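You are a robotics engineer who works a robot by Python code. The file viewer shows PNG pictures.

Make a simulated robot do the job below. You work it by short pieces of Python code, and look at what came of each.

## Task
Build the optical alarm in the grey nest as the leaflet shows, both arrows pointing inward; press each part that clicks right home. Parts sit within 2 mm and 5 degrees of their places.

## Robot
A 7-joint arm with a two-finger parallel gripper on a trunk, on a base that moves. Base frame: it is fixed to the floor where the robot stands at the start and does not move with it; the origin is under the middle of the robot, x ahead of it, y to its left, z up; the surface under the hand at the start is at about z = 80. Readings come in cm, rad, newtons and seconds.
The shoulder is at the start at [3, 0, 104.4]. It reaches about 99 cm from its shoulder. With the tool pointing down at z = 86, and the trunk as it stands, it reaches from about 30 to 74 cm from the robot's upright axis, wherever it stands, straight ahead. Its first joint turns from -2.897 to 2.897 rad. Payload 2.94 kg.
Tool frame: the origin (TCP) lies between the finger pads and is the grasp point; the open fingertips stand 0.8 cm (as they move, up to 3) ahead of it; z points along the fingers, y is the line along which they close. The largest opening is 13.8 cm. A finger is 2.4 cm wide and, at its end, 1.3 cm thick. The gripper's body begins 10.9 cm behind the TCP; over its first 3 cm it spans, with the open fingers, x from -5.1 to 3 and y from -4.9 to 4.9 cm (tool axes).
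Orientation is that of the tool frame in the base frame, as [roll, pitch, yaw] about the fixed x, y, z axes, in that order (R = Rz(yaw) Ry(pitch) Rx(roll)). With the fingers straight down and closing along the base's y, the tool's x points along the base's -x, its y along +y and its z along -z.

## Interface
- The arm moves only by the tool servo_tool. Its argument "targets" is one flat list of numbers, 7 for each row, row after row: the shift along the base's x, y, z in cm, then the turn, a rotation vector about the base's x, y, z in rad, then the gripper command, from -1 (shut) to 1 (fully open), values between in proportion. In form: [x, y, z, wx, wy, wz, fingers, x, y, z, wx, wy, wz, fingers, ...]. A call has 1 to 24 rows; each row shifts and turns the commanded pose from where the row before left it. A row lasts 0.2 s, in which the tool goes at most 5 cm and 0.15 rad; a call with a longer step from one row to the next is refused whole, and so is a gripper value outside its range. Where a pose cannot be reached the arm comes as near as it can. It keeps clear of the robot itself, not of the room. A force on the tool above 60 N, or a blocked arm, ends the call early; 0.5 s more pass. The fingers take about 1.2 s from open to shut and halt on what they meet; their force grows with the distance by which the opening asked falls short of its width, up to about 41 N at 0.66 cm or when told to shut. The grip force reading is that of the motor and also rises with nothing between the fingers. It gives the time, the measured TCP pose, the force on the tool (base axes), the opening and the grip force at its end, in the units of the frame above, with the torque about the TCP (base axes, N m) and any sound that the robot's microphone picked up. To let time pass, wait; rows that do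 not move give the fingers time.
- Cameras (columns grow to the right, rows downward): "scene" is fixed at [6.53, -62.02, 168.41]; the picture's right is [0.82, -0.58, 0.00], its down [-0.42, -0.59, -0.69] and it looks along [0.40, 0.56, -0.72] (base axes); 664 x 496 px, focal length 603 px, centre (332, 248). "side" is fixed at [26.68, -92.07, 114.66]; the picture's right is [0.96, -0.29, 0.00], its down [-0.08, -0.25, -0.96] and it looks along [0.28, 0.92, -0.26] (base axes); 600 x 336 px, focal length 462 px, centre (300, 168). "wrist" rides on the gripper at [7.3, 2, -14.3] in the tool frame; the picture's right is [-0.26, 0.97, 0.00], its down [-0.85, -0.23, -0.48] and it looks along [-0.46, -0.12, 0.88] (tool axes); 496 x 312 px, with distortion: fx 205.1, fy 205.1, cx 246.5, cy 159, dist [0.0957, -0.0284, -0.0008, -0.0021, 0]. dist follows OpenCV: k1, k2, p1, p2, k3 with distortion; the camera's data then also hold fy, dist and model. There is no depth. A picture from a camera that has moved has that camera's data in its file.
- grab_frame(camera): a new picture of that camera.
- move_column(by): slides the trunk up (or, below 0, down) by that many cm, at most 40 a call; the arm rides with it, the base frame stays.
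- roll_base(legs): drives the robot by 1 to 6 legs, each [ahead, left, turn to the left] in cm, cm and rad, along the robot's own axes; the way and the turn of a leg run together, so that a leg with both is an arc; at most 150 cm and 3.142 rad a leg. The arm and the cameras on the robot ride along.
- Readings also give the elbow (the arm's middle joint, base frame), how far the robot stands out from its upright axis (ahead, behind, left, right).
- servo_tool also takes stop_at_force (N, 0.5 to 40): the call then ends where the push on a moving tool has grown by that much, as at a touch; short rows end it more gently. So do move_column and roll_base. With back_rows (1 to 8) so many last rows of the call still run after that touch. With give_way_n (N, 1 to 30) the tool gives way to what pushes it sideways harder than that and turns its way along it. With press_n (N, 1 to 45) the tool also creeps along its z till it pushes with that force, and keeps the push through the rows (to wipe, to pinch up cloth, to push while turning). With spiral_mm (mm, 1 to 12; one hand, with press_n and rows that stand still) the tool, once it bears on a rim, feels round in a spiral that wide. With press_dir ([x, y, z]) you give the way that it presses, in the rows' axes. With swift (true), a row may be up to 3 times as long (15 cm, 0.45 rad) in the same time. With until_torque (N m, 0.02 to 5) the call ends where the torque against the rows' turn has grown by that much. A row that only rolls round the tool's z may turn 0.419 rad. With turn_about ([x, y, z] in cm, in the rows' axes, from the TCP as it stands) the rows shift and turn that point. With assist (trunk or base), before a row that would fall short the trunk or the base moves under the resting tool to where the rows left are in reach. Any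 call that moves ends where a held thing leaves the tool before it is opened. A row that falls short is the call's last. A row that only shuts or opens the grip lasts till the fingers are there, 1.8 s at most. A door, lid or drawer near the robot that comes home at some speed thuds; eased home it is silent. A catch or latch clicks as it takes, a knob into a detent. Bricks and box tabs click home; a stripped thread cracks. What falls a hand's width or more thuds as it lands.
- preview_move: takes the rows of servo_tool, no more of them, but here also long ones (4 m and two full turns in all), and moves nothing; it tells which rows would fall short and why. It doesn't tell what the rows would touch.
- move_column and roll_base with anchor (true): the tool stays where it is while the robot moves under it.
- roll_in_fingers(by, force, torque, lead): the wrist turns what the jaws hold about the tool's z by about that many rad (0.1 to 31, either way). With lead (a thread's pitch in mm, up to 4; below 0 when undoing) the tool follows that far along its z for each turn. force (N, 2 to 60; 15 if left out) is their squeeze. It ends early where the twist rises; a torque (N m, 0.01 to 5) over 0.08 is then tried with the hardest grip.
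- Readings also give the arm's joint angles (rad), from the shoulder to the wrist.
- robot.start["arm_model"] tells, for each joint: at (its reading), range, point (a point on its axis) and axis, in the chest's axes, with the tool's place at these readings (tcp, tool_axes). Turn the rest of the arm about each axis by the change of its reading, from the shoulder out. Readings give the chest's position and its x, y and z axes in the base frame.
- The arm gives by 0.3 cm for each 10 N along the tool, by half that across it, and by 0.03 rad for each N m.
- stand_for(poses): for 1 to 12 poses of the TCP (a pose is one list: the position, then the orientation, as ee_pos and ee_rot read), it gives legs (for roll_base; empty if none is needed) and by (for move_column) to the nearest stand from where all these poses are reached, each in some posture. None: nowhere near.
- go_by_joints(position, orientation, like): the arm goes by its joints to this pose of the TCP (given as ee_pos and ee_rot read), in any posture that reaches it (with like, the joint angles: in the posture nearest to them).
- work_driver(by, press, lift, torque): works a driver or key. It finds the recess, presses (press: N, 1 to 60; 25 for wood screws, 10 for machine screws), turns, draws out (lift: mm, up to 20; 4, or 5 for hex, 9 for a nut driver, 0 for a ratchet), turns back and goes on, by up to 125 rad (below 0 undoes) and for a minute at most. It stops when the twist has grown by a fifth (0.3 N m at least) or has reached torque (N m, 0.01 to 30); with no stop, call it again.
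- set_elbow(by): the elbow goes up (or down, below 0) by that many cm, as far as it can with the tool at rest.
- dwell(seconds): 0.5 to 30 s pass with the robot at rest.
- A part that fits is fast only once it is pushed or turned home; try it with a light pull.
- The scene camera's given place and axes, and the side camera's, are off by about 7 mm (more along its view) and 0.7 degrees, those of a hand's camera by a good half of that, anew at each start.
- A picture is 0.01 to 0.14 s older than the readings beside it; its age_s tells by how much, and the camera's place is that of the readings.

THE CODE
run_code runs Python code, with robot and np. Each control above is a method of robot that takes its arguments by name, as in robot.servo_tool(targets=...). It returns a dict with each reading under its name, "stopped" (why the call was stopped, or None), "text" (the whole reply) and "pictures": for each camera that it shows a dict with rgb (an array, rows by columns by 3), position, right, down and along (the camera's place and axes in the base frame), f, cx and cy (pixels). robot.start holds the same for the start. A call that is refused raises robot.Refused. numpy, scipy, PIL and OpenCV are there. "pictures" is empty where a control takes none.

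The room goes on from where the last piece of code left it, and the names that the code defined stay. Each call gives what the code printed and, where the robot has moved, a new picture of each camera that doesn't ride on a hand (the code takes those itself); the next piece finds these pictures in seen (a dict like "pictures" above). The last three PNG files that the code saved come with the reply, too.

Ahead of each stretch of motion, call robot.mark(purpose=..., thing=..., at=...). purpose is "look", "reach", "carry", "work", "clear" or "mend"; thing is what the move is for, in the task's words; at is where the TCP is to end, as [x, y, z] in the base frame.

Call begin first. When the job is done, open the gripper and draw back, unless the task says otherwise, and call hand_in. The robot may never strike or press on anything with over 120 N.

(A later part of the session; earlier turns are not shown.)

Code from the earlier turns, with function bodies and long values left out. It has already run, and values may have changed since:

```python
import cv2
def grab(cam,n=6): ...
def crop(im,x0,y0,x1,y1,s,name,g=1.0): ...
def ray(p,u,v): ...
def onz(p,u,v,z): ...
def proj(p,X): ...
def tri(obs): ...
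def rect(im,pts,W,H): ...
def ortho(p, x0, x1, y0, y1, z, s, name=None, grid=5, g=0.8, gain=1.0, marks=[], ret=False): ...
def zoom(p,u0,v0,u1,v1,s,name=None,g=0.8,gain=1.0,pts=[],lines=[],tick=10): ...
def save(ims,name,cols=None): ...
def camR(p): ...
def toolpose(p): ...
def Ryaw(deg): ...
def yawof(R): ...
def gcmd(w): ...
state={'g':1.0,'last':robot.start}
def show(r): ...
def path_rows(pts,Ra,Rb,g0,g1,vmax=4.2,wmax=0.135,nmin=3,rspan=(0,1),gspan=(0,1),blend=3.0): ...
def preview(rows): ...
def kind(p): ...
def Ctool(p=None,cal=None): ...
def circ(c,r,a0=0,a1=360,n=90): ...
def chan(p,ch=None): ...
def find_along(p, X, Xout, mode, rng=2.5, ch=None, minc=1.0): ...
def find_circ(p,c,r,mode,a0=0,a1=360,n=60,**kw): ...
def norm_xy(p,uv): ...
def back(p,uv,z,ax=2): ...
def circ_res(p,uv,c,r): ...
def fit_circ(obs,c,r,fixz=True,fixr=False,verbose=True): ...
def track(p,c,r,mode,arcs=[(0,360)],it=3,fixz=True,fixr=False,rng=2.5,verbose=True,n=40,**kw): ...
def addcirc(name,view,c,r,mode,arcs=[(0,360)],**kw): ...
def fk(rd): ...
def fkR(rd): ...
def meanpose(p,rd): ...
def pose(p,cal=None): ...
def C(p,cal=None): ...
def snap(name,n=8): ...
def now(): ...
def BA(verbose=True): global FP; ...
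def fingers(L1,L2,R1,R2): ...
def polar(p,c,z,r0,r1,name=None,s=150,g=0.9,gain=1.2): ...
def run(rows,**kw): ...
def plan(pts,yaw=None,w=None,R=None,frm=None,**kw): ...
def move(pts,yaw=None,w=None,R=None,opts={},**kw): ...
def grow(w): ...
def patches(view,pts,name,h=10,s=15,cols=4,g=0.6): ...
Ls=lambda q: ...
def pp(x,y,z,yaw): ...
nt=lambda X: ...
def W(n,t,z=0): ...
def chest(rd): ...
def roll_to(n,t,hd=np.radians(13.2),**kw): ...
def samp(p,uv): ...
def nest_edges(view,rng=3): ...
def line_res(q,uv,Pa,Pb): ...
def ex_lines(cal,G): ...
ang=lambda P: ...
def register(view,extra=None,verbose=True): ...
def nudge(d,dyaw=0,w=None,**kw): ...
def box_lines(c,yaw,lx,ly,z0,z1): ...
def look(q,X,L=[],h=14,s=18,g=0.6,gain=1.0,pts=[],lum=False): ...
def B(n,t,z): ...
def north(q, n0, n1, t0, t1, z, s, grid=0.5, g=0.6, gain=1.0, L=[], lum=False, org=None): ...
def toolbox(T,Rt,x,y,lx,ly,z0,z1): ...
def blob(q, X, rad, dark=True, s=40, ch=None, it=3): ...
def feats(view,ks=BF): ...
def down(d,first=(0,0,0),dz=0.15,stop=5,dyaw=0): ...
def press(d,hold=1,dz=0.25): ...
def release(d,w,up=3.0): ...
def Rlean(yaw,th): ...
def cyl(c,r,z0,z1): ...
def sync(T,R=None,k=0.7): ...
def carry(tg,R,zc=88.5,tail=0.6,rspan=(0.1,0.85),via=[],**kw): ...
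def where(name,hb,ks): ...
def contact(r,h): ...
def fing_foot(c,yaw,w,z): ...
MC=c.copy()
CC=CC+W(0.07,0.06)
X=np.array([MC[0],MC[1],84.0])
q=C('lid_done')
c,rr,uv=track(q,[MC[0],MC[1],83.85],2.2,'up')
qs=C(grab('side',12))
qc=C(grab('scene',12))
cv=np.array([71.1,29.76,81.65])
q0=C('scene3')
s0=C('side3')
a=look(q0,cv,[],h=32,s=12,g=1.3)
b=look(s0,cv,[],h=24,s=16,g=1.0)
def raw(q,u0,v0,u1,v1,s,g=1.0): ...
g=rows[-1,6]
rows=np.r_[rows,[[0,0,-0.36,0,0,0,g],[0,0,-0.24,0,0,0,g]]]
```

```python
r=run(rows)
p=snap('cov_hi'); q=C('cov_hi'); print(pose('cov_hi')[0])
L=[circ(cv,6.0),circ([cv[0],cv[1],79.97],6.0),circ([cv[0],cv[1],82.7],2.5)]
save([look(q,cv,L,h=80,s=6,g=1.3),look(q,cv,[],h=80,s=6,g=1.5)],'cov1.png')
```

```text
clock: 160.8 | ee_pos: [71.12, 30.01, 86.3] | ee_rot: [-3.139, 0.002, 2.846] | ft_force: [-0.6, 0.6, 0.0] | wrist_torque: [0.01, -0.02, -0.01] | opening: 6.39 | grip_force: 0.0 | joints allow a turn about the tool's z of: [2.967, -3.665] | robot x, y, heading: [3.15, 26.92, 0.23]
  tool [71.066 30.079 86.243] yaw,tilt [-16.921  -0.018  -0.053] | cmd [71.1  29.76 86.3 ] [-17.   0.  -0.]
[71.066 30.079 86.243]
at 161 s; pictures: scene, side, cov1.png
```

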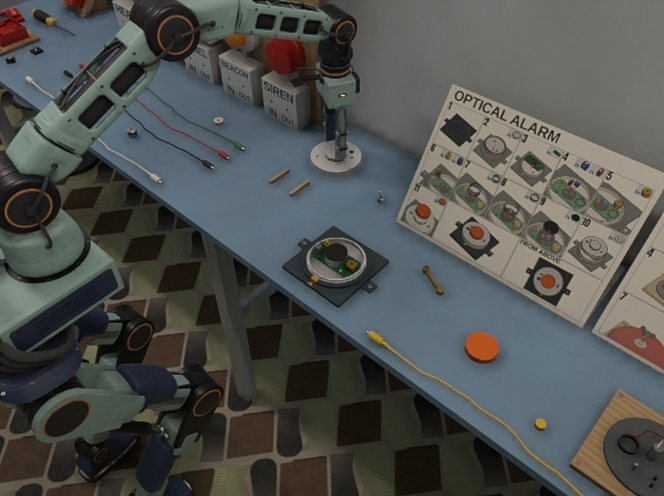

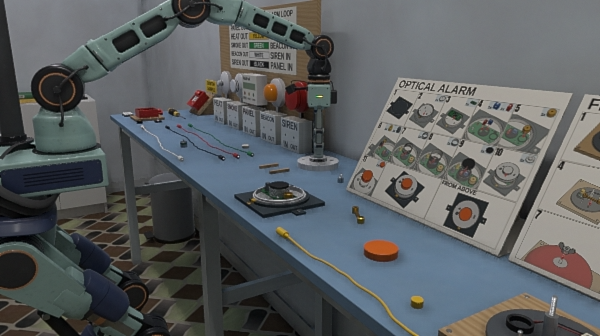

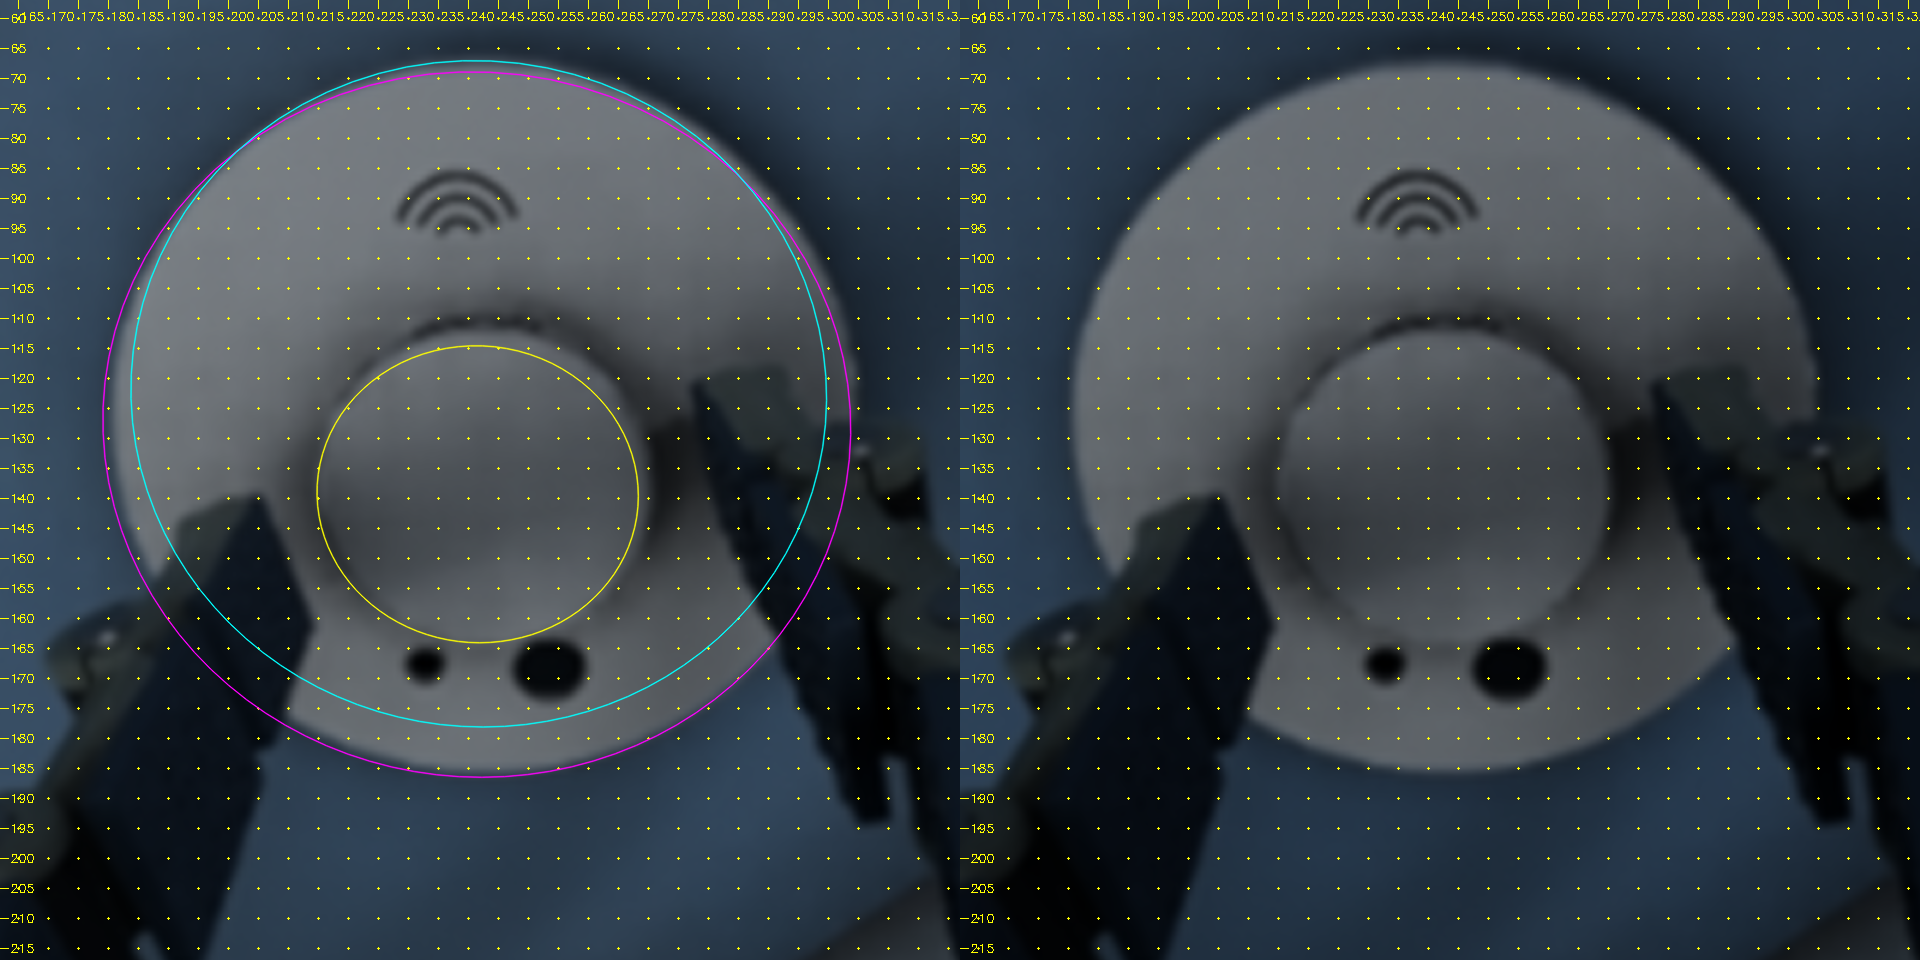

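```python
def cover_meas(view,c0,yaw0,arcs=None):
    q=C(view); y=yawof(pose(view)[1])[0]
    arcs=arcs or [(y-15-30,y-15+45),(y+105,y+245)]
    c,rr,uv=track(q,c0,6.0,'down',arcs=arcs,n=90)
    out=[]
    for a,R_,rad in ((70.15,3.83,0.62),(103.3,3.905,0.95)):
        X=c+R_*np.array([np.cos(np.radians(yaw0+a)),np.sin(np.radians(yaw0+a)),0])
        X=blob(q,X,rad,True)
        h,hr,_=track(q,X,rad-0.27,'up',rng=1.8,verbose=False)
        d=h-c; ang=np.degrees(np.arctan2(d[1],d[0])); out.append((h,hr))
        print('hole',h,'r %.3f dist %.3f ang %.2f -> yaw %.2f'%(hr,np.hypot(*d[:2]),ang,ang-a))
    return c,rr,out,uv
c,rr,hs,uv=cover_meas('cov_hi',cv,-119)
cd,rd,_=track(q,[c[0],c[1],82.55],2.6,'down',arcs=[(80,250)],n=60)
print(c-pose('cov_hi')[0])
save([look(q,cv,[circ(c,rr),circ(cd,rd),circ(*hs[0]),circ(*hs[1]),circ([c[0],c[1],82.55],2.6)],h=70,s=7,g=0.9)],'cov2.png')
```

```text
circle [71.074 29.942 81.65 ] r 5.978 n 53 rms 0.16
hole [73.586 27.018 81.65 ] r 0.304 dist 3.855 ang -49.34 -> yaw -119.49
hole [74.841 28.835 81.65 ] r 0.622 dist 3.926 ang -16.38 -> yaw -119.68
  circle [71.078 29.913 82.55 ] r 2.590 n 28 rms 0.34
[ 0.008 -0.136 -4.593]
at 161 s; pictures: cov2.png
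```

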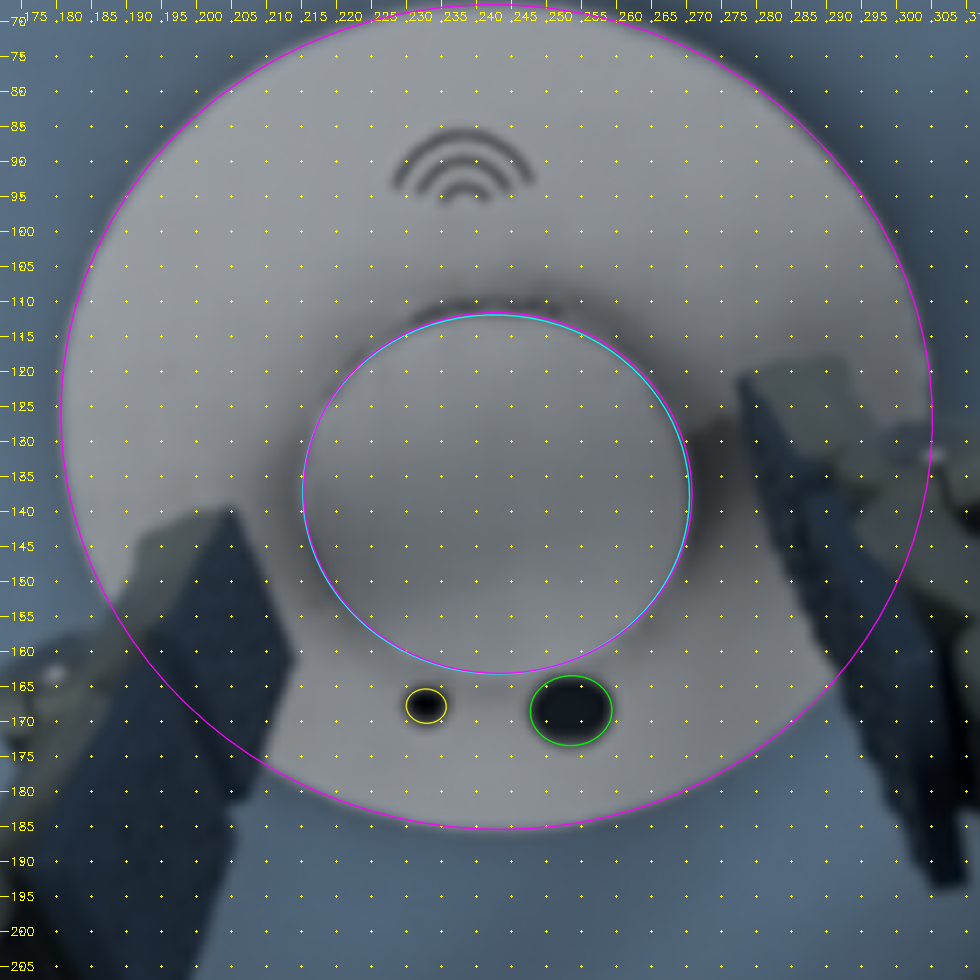

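```python
r=run(nudge([0.0,-0.08,-1.55],nmin=3))
p=snap('cov_lo'); print(pose('cov_lo')[0])
c,rr,hs,uv=cover_meas('cov_lo',c,-119.5)
T,Rt=pose('cov_lo'); print(Rt.T@(c-T))
q=C('cov_lo')
save([look(q,cv,[circ(c,rr),circ(*hs[0]),circ(*hs[1]),circ([c[0],c[1],82.55],2.6)],h=76,s=5,g=0.9),look(C(grab('side',10)),cv,[],h=24,s=16,g=1.0)],'cov3.png')
```

```text
clock: 161.6 | ee_pos: [71.22, 29.73, 84.63] | ee_rot: [-3.139, 0.002, 2.846] | ft_force: [-0.2, 0.5, 0.0] | wrist_torque: [0.02, -0.01, 0.0] | opening: 6.39 | grip_force: 0.0 | joints allow a turn about the tool's z of: [2.967, -3.665] | robot x, y, heading: [3.15, 26.92, 0.23]
  tool [71.115 29.759 84.7  ] yaw,tilt [-16.956  -0.041  -0.098] | cmd [71.1  29.68 84.75] [-17.   0.  -0.]
[71.115 29.759 84.7  ]
  circle [71.116 29.832 81.65 ] r 5.951 n 53 rms 0.13
hole [73.619 26.913 81.65 ] r 0.314 dist 3.845 ang -49.38 -> yaw -119.53
hole [74.865 28.723 81.65 ] r 0.620 dist 3.910 ang -16.47 -> yaw -119.77
[0.024 0.074 3.05 ]
at 162 s; pictures: scene, side, cov3.png
```

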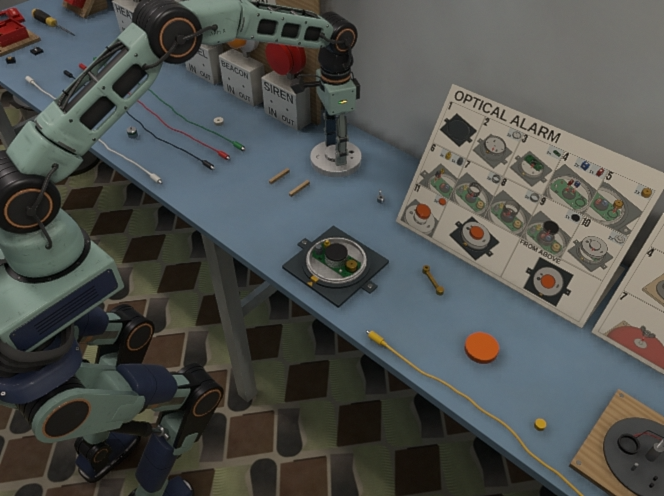

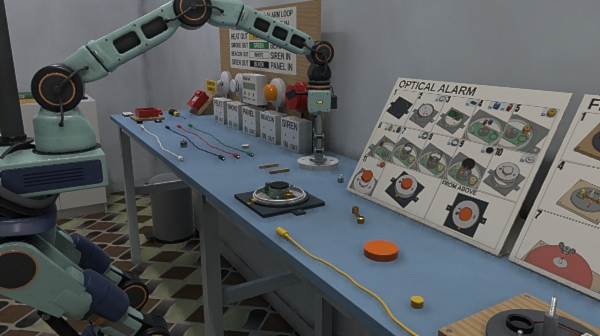

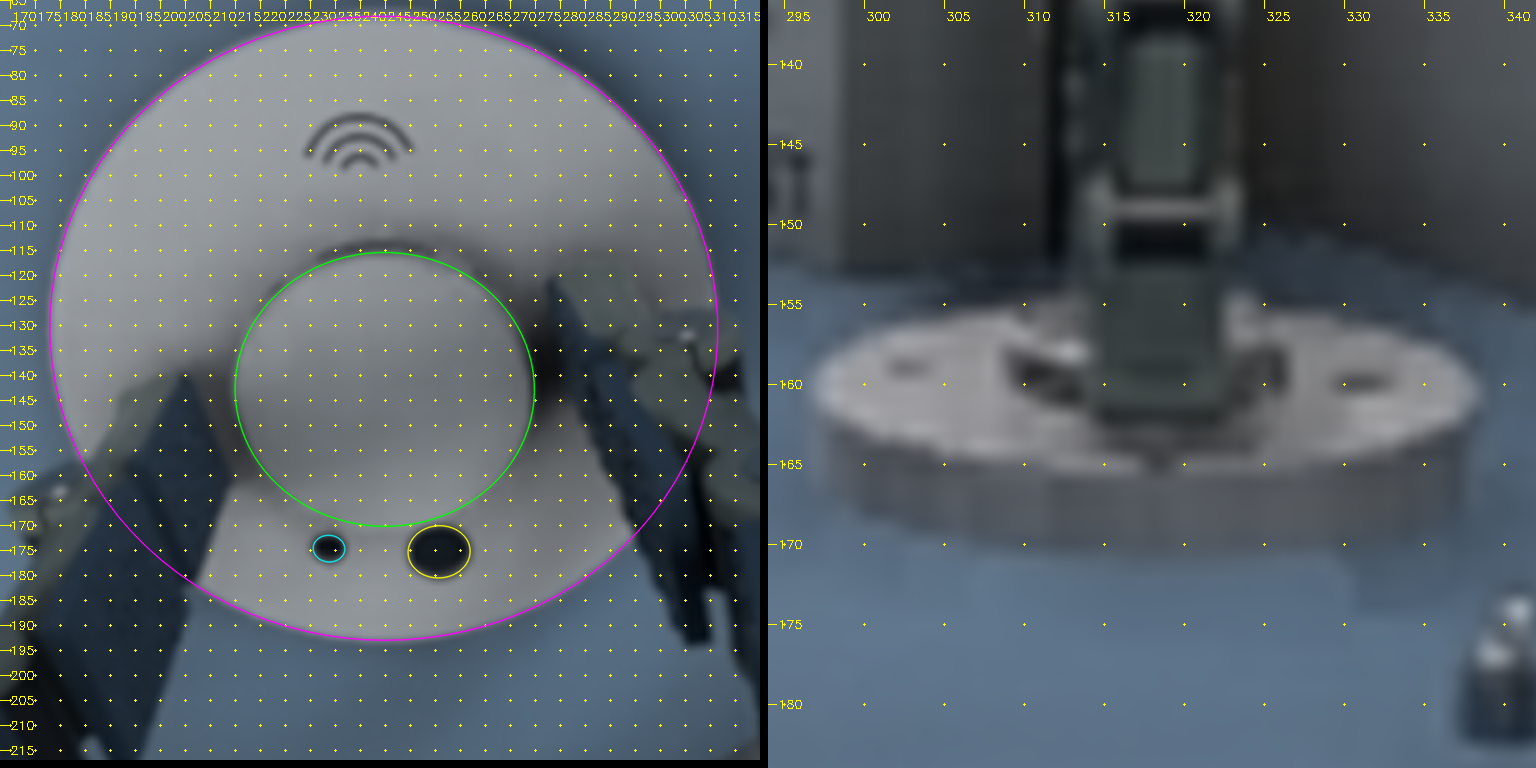

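```python
r=run(grow(4.5))
p=snap('cov_grip'); print(pose('cov_grip')[0])
c,rr,hs,uv=cover_meas('cov_grip',c,-119.5)
T,Rt=pose('cov_grip'); print(Rt.T@(c-T), yawof(Rt))
q=C('cov_grip')
save([look(q,cv,[circ(c,rr),circ(*hs[0]),circ(*hs[1]),circ([c[0],c[1],82.55],2.6)],h=76,s=5,g=0.9),look(C(grab('side',10)),cv,[],h=24,s=16,g=1.0)],'cov3.png')
# where the base rim, pipe and button stand
for v in ['lid_done','mesh_done','lid_press']:
    q=C(v); print(v)
    try:
        cb,rb,_=track(q,[CC[0],CC[1],82.25],5.45,'ridge',n=80); print('  rim',nt(cb-CC))
    except Exception as ex: print(ex)
q=C('lid_done'); q2=C('lid_press')
L=[circ(B(1.3,3.6,83.52),0.29),circ(B(-0.9,3.8,83.58),0.5),circ(B(1.3,3.6,82.2),0.6)]
save([look(q,B(0.3,3.7,83),L,h=20,s=18),look(q2,B(0.3,3.7,83),L,h=20,s=18)],'cov4.png')
```

```text
clock: 162.8 | ee_pos: [71.22, 29.72, 84.64] | ee_rot: [-3.139, 0.002, 2.846] | ft_force: [-0.2, -0.4, 0.1] | mean force: [0.0, -0.2, 0.08] | wrist_torque: [0.04, 0.02, -0.02] | opening: 5.23 | grip_force: 40.1 | joints allow a turn about the tool's z of: [2.967, -3.665] | robot x, y, heading: [3.15, 26.92, 0.23]
  tool [71.115 29.75  84.706] yaw,tilt [-16.955  -0.042  -0.097] | cmd [71.1  29.68 84.75] [-17.   0.  -0.]
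[71.115 29.75  84.706]
  circle [71.102 29.777 81.65 ] r 5.956 n 53 rms 0.15
hole [73.604 26.859 81.65 ] r 0.311 dist 3.843 ang -49.39 -> yaw -119.54
hole [74.855 28.662 81.65 ] r 0.622 dist 3.915 ang -16.54 -> yaw -119.84
[0.024 0.026 3.056] [-16.955  -0.042  -0.097]
lid_done
  circle [52.156  2.624 82.25 ] r 5.423 n 74 rms 0.32
  rim [-0.019 -0.025]
mesh_done
  circle [52.143  2.615 82.25 ] r 5.414 n 73 rms 0.33
  rim [-0.034 -0.03 ]
lid_press
  circle [52.161  2.619 82.25 ] r 5.412 n 70 rms 0.38
  rim [-0.016 -0.03 ]
at 163 s; pictures: scene, side, cov3.png, cov4.png
```

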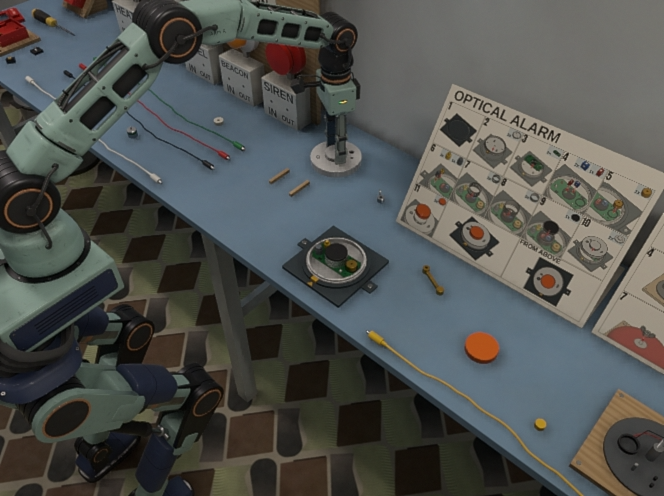

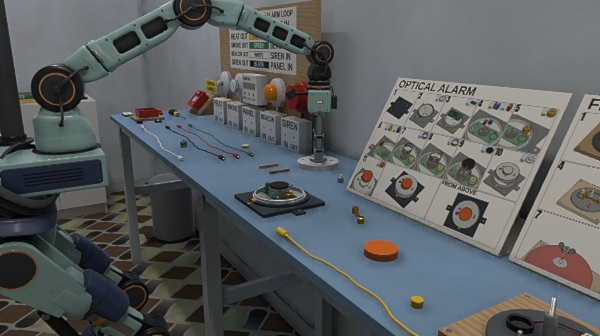

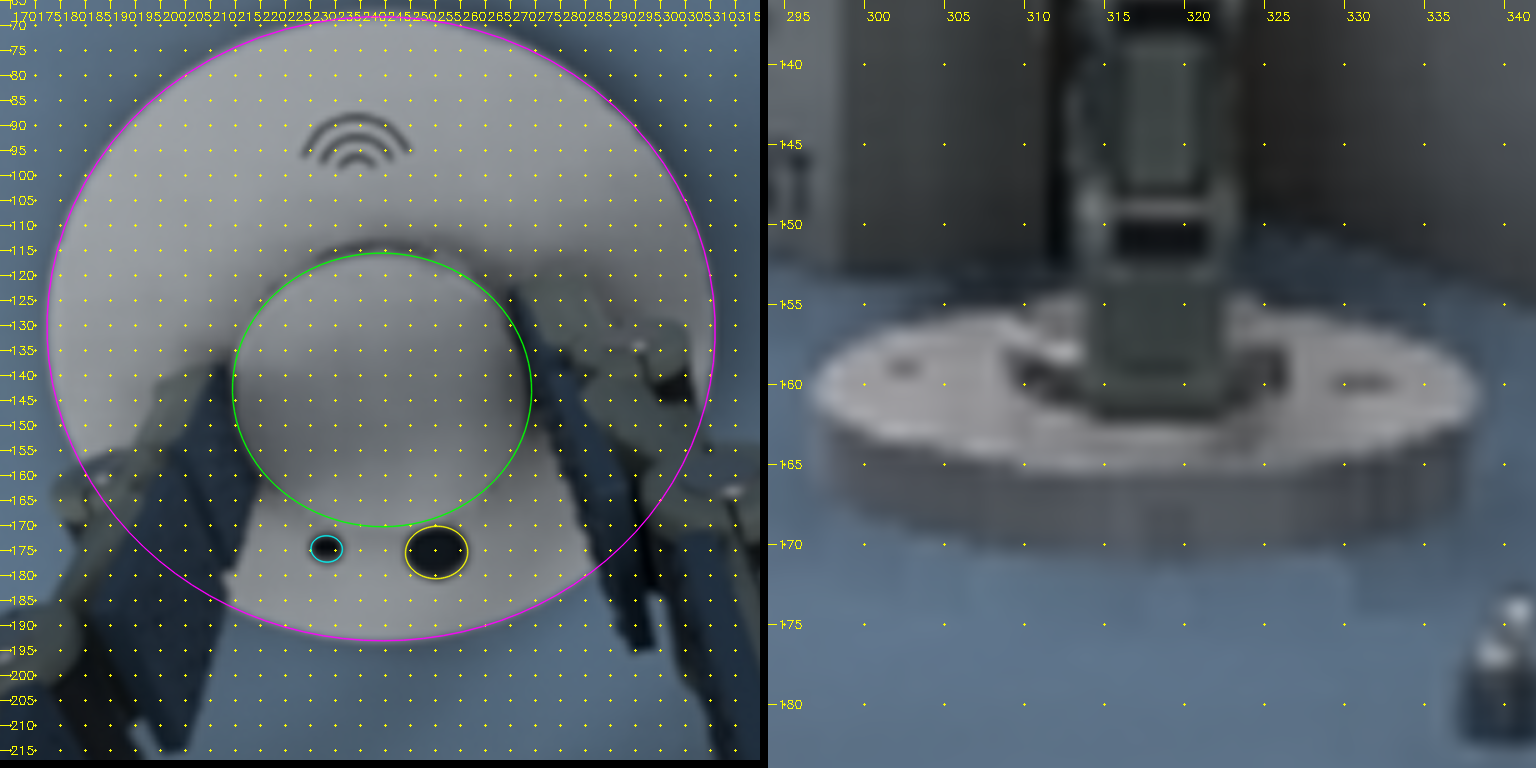

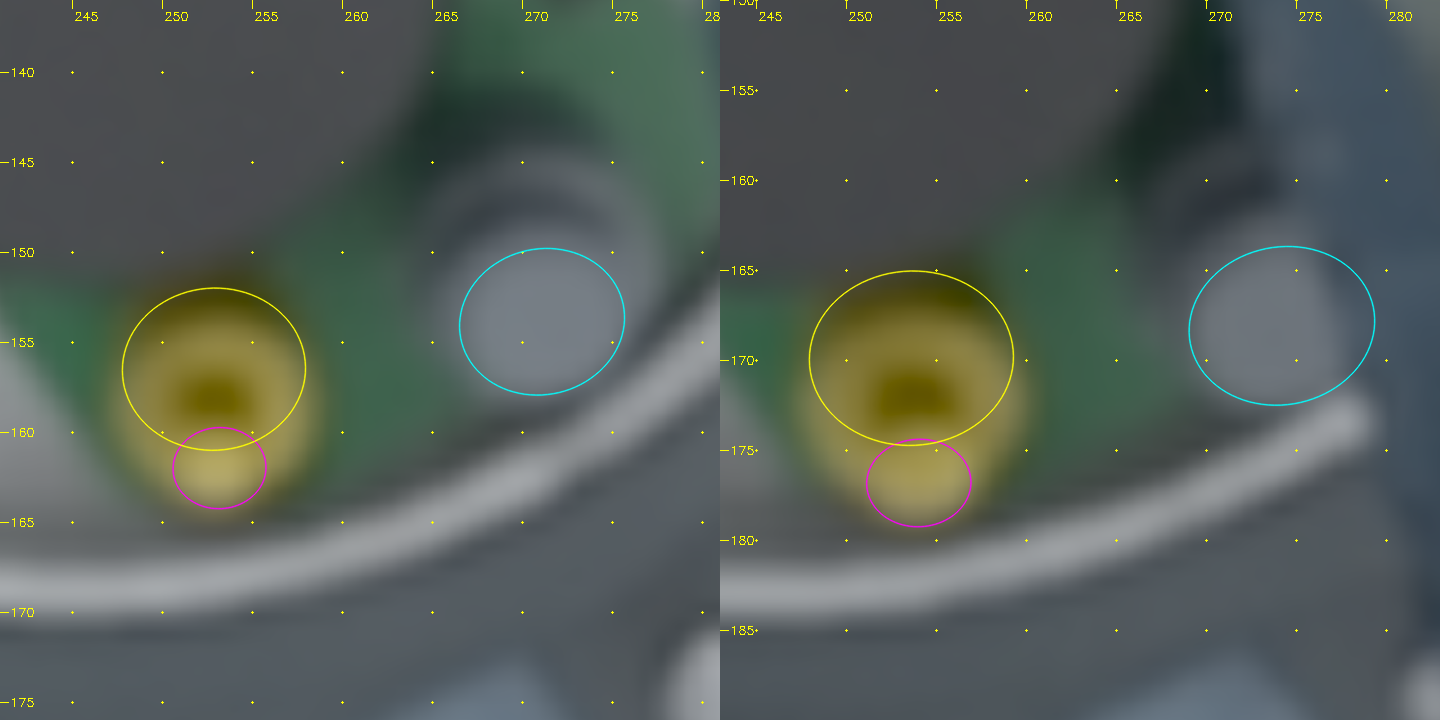

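```python
hb=np.array([0.045,0.03,3.0]); BC=B(-0.01,-0.015,0)
Rg=Ryaw(116.0); tg=np.array([BC[0],BC[1],84.75])-Rg@hb
print(tg)
robot.mark(purpose='carry',thing='white cover',at=[float(tg[0]),float(tg[1]),86.55])
r=carry(tg,Rg,zc=90.7,rspan=(0.06,0.92))
d,z=where('cov_over',hb,[])
q=C('cov_over'); T,Rt=pose('cov_over')
c,rr,hs,uv=cover_meas('cov_over',T+Rt@hb,13.2); print(Rt.T@(c-T))
X=np.array([CC[0],CC[1],83.5])
save([look(q,c,[circ(c,rr),circ(*hs[0]),circ(*hs[1])],h=96,s=4,g=0.9),look(C(grab('side',10)),X,[],h=38,s=10,g=0.8),look(C(grab('scene',10)),X,[],h=38,s=10,g=0.8)],'cov5.png')
```

```text
[52.17   2.689 87.75 ]
every row is in reach
clock: 168.0 | ee_pos: [51.93, 2.82, 88.01] | ee_rot: [-3.139, 0.003, -1.125] | ft_force: [-0.6, -0.2, -0.4] | wrist_torque: [-0.04, -0.01, 0.02] | opening: 5.23 | grip_force: 39.8 | joints allow a turn about the tool's z of: [6.283, -1.222] | robot x, y, heading: [3.15, 26.92, 0.23]
clock: 168.4 | ee_pos: [52.26, 2.77, 87.82] | ee_rot: [-3.139, 0.005, -1.125] | ft_force: [-0.5, 0.4, 0.1] | wrist_torque: [0.0, 0.01, 0.01] | opening: 5.23 | grip_force: 39.8 | joints allow a turn about the tool's z of: [6.283, -1.222] | robot x, y, heading: [3.15, 26.92, 0.23]
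  tool [52.269  2.771 87.72 ] yaw,tilt [115.646   0.03    0.279] | cmd [52.17   2.689 87.75 ] [116.   0.  -0.]
reg cov_over [('BLBR', 10), ('BRFR', 10), ('BRFR', 10), ('FRFL', 10), ('FRFL', 4)] d [-0.091  0.039 -0.084] rms 0.34 T [52.179  2.81  87.635] [115.645   0.036   0.287]
part at [0.027 0.116] z 84.63 feature offsets {}
  circle [52.178  2.779 84.635] r 5.941 n 52 rms 0.31
hole [52.616  6.591 84.635] r 0.321 dist 3.836 ang 83.44 -> yaw 13.29
hole [50.45   6.285 84.635] r 0.635 dist 3.908 ang 116.24 -> yaw 12.94
[0.041 0.019 3.   ]
at 168 s; pictures: scene, side
```

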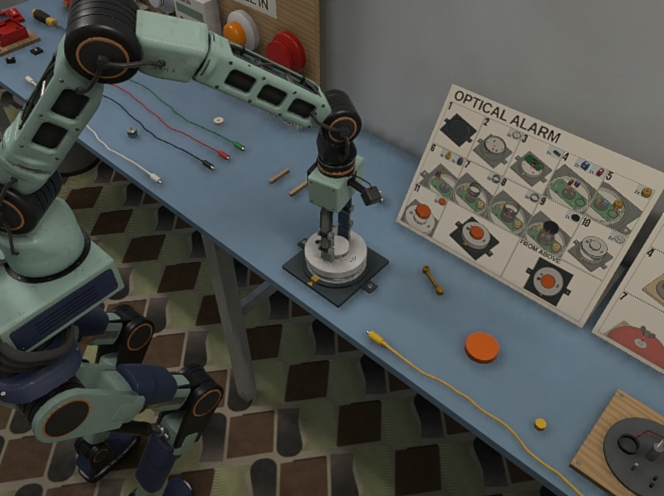

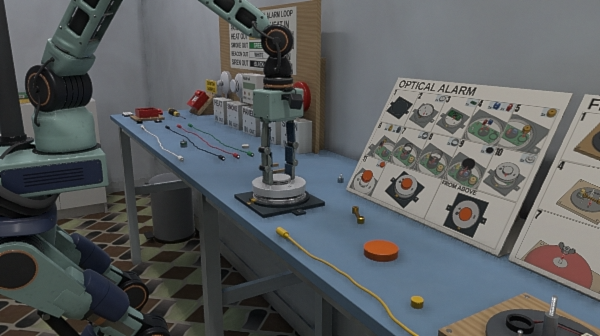

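View /workdir/runs/start0/cov5.png

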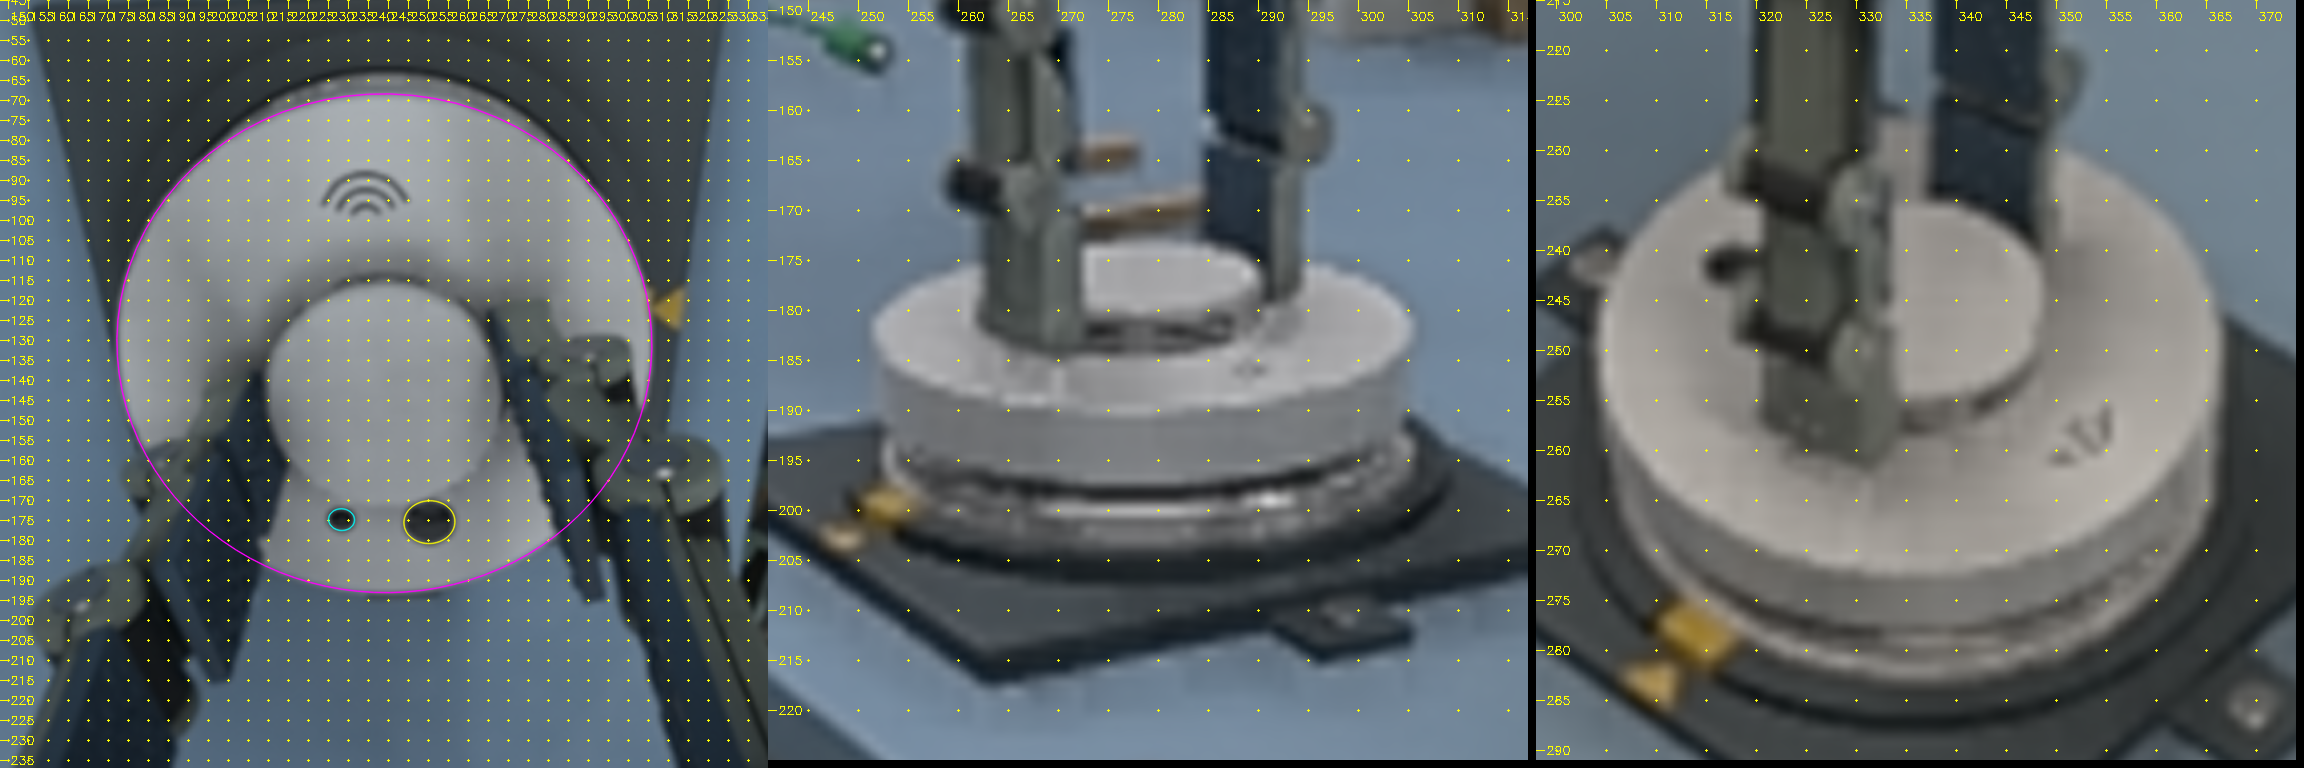

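```python
e=W(d[0]+0.01,d[1]+0.015,0); print(e)
r=run(nudge([-0.6*e[0],-0.6*e[1],-0.42],nmin=2))
d,z=where('cov_near',hb,[])
q=C('cov_near'); T,Rt=pose('cov_near')
c,rr,hs,uv=cover_meas('cov_near',T+Rt@hb,13.2); print(Rt.T@(c-T))
L=[circ(B(1.3,3.6,83.52),0.29),circ(B(-0.9,3.8,83.58),0.5)]
save([look(q,B(0.2,3.7,84),L,h=22,s=16),look(q,B(0.2,3.7,84),[],h=22,s=16,g=0.5)],'cov6.png')
```

```text
[0.006 0.136 0.   ]
clock: 169.1 | ee_pos: [52.14, 2.75, 87.33] | ee_rot: [-3.139, 0.003, -1.125] | ft_force: [-0.3, 0.5, -1.1] | wrist_torque: [-0.01, 0.03, -0.03] | opening: 5.23 | grip_force: 39.7 | joints allow a turn about the tool's z of: [6.283, -1.222] | robot x, y, heading: [3.15, 26.92, 0.23]
  tool [52.142  2.685 87.248] yaw,tilt [115.607  -0.01    0.211] | cmd [52.166  2.607 87.33 ] [116.   0.  -0.]
reg cov_near [('BLBR', 2), ('BLBR', 10), ('BRFR', 9), ('BRFR', 10), ('FRFL', 10), ('FRFL', 3)] d [-0.011  0.033 -0.031] rms 1.01 T [52.131  2.718 87.217] [115.635  -0.012   0.2  ]
part at [-0.039  0.033] z 84.22 feature offsets {}
  circle [52.13   2.682 84.217] r 5.944 n 50 rms 0.34
hole [52.574  6.492 84.217] r 0.313 dist 3.836 ang 83.36 -> yaw 13.21
hole [50.408  6.163 84.217] r 0.638 dist 3.884 ang 116.33 -> yaw 13.03
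[0.041 0.021 3.   ]
at 169 s; pictures: scene, side, cov6.png
```

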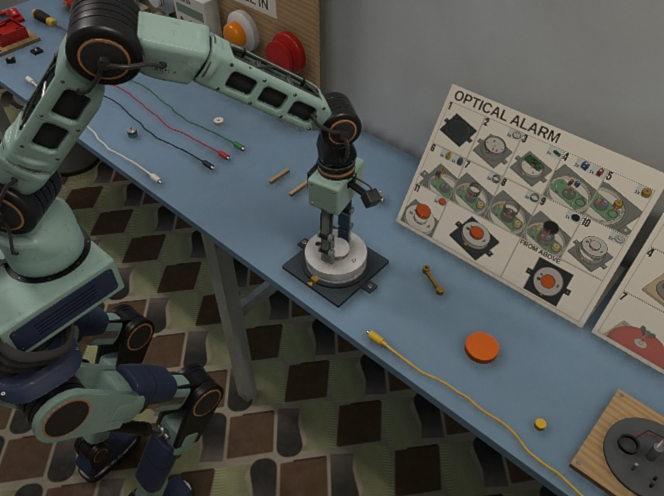

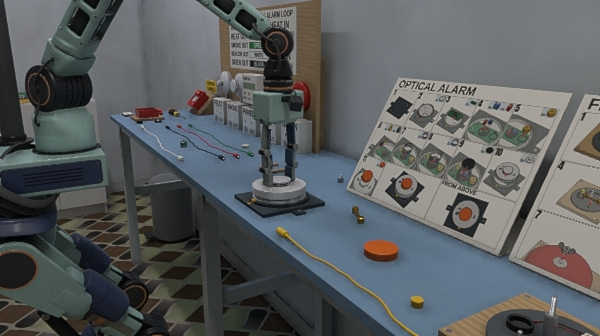

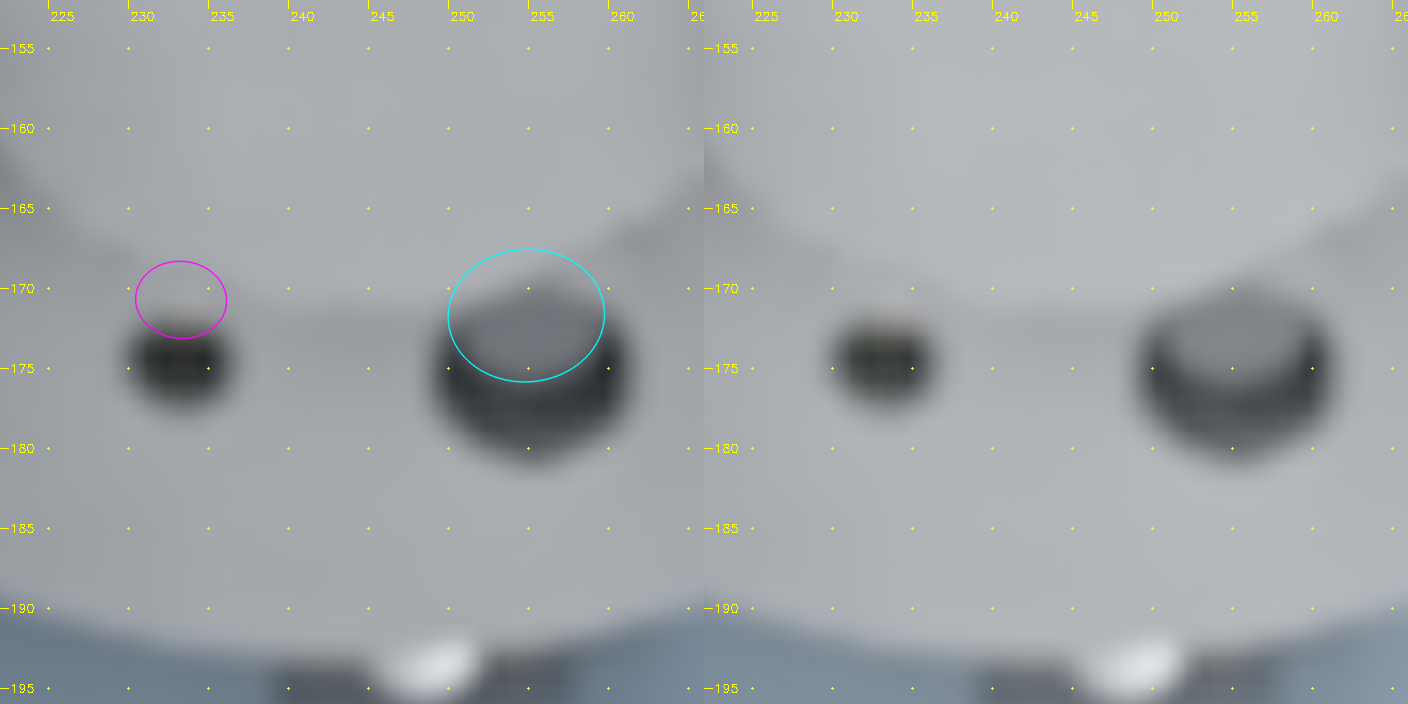

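```python
e=W(-0.02,0.04,0)
r=down(0.85,first=(-e[0],-e[1],-0.05),dz=0.12,stop=5)
d,z=where('cov_in',hb,[])
q=C('cov_in'); T,Rt=pose('cov_in')
L=[circ(B(1.3,3.6,83.52),0.29),circ(B(-0.9,3.8,83.58),0.5)]
save([look(q,B(0.2,3.7,84),L,h=22,s=16),look(q,B(0.2,3.7,84),[],h=22,s=16,g=0.5),look(C(grab('side',10)),X,[],h=35,s=10,g=0.8),look(C(grab('scene',10)),X,[],h=35,s=10,g=0.8)],'cov7.png',2)
```

```text
clock: 171.6 | ee_pos: [52.01, 2.65, 86.46] | ee_rot: [-3.14, 0.001, -1.123] | ft_force: [0.6, -0.1, -1.5] | wrist_torque: [-0.01, -0.04, 0.05] | opening: 5.23 | grip_force: 40.0 | joints allow a turn about the tool's z of: [6.283, -1.222] | robot x, y, heading: [3.15, 26.92, 0.23] | heard: snap | stopped in row 9: the force on the tool changed by as much as was asked; the commanded pose now lies on the row's line, as far along as the tool got
STOPPED stopped in row 9: the force on the tool changed by as much as was asked; the commanded pose now lies on the row's line, as far along as the tool got
  tool [52.099  2.674 86.51 ] yaw,tilt [115.699  -0.059   0.134] | cmd [52.195  2.573 86.43 ] [116.   0.  -0.]
reg cov_in [('FLBL', 3), ('BLBR', 7), ('BLBR', 10), ('BRFR', 9), ('BRFR', 10), ('FRFL', 10), ('FRFL', 3)] d [-0.019 -0.027 -0.014] rms 0.46 T [52.08   2.647 86.496] [115.698  -0.059   0.13 ]
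part at [-0.103 -0.029] z 83.50 feature offsets {}
at 172 s; pictures: scene, side, cov7.png
```

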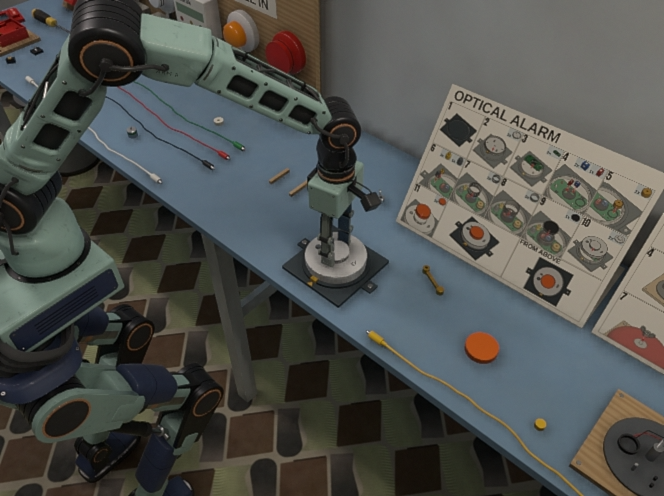

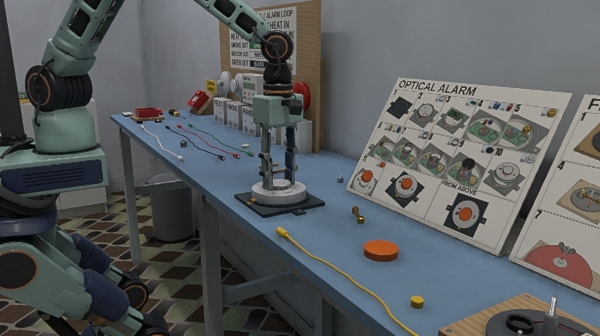

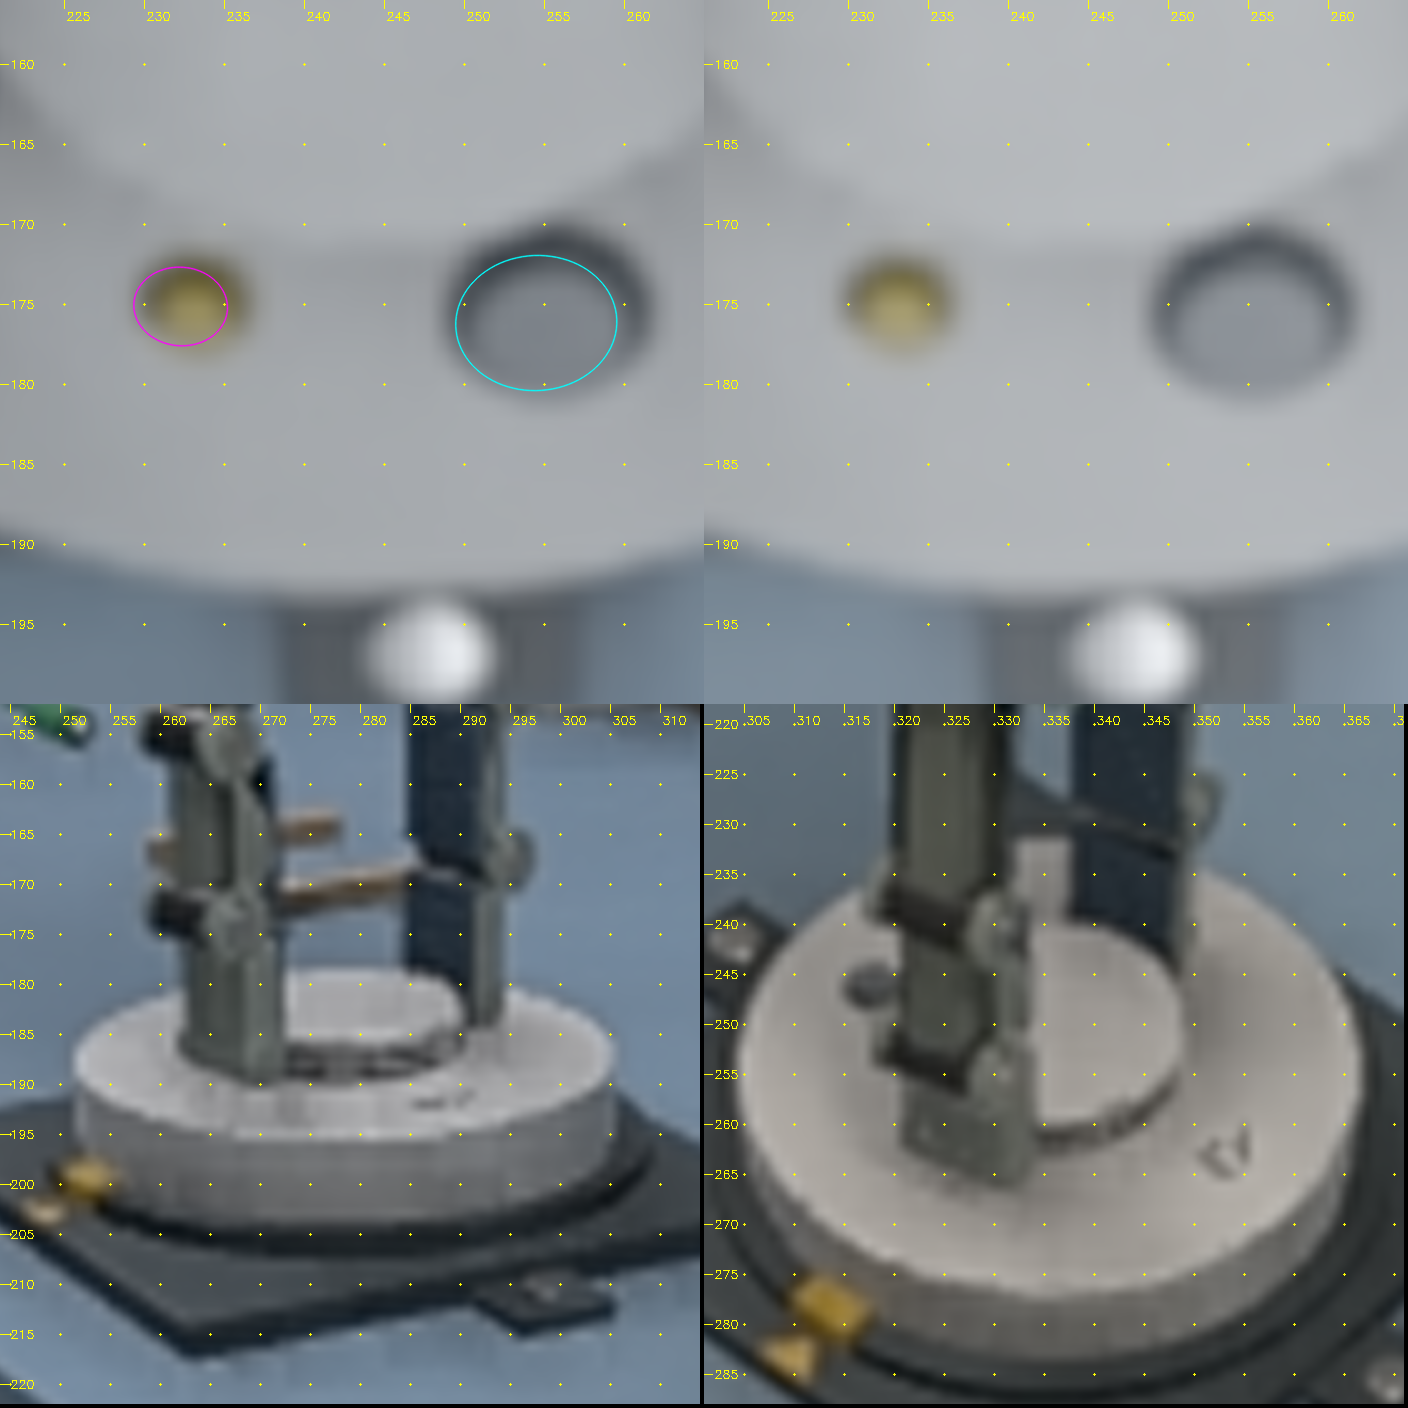

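```python
robot.mark(purpose='work',thing='white cover',at=[52.1,2.67,86.45])
r=press(0.8,hold=2); contact(r,-4.7)
d,z=where('cov_press',hb,[])
q=C('cov_press'); T,Rt=pose('cov_press')
save([look(q,B(0.2,3.7,84),[],h=22,s=16,g=0.5),look(C(grab('side',10)),X,[],h=35,s=10,g=0.8)],'cov8.png',2)
```

```text
clock: 172.9 | ee_pos: [52.02, 2.65, 86.45] | ee_rot: [3.141, 0.002, -1.124] | ft_force: [-1.3, 0.2, 14.4] | mean force: [-1.8, 0.77, 14.67] | wrist_torque: [-0.01, 0.18, 0.01] | opening: 5.23 | grip_force: 39.9 | joints allow a turn about the tool's z of: [6.283, -1.222] | robot x, y, heading: [3.15, 26.92, 0.23]
  tool [52.084  2.699 86.47 ] yaw,tilt [115.676   0.051   0.117] | cmd [52.099  2.674 85.71 ] [115.699  -0.059   0.134]
contact offset n,t [-1.715  0.586]
reg cov_press [('FLBL', 3), ('BLBR', 7), ('BLBR', 10), ('BRFR', 9), ('BRFR', 10), ('FRFL', 10), ('FRFL', 3)] d [ 0.015 -0.053  0.008] rms 0.50 T [52.099  2.646 86.478] [115.667   0.045   0.105]
part at [-0.091 -0.034] z 83.48 feature offsets {}
at 173 s; pictures: scene, side, cov8.png
```

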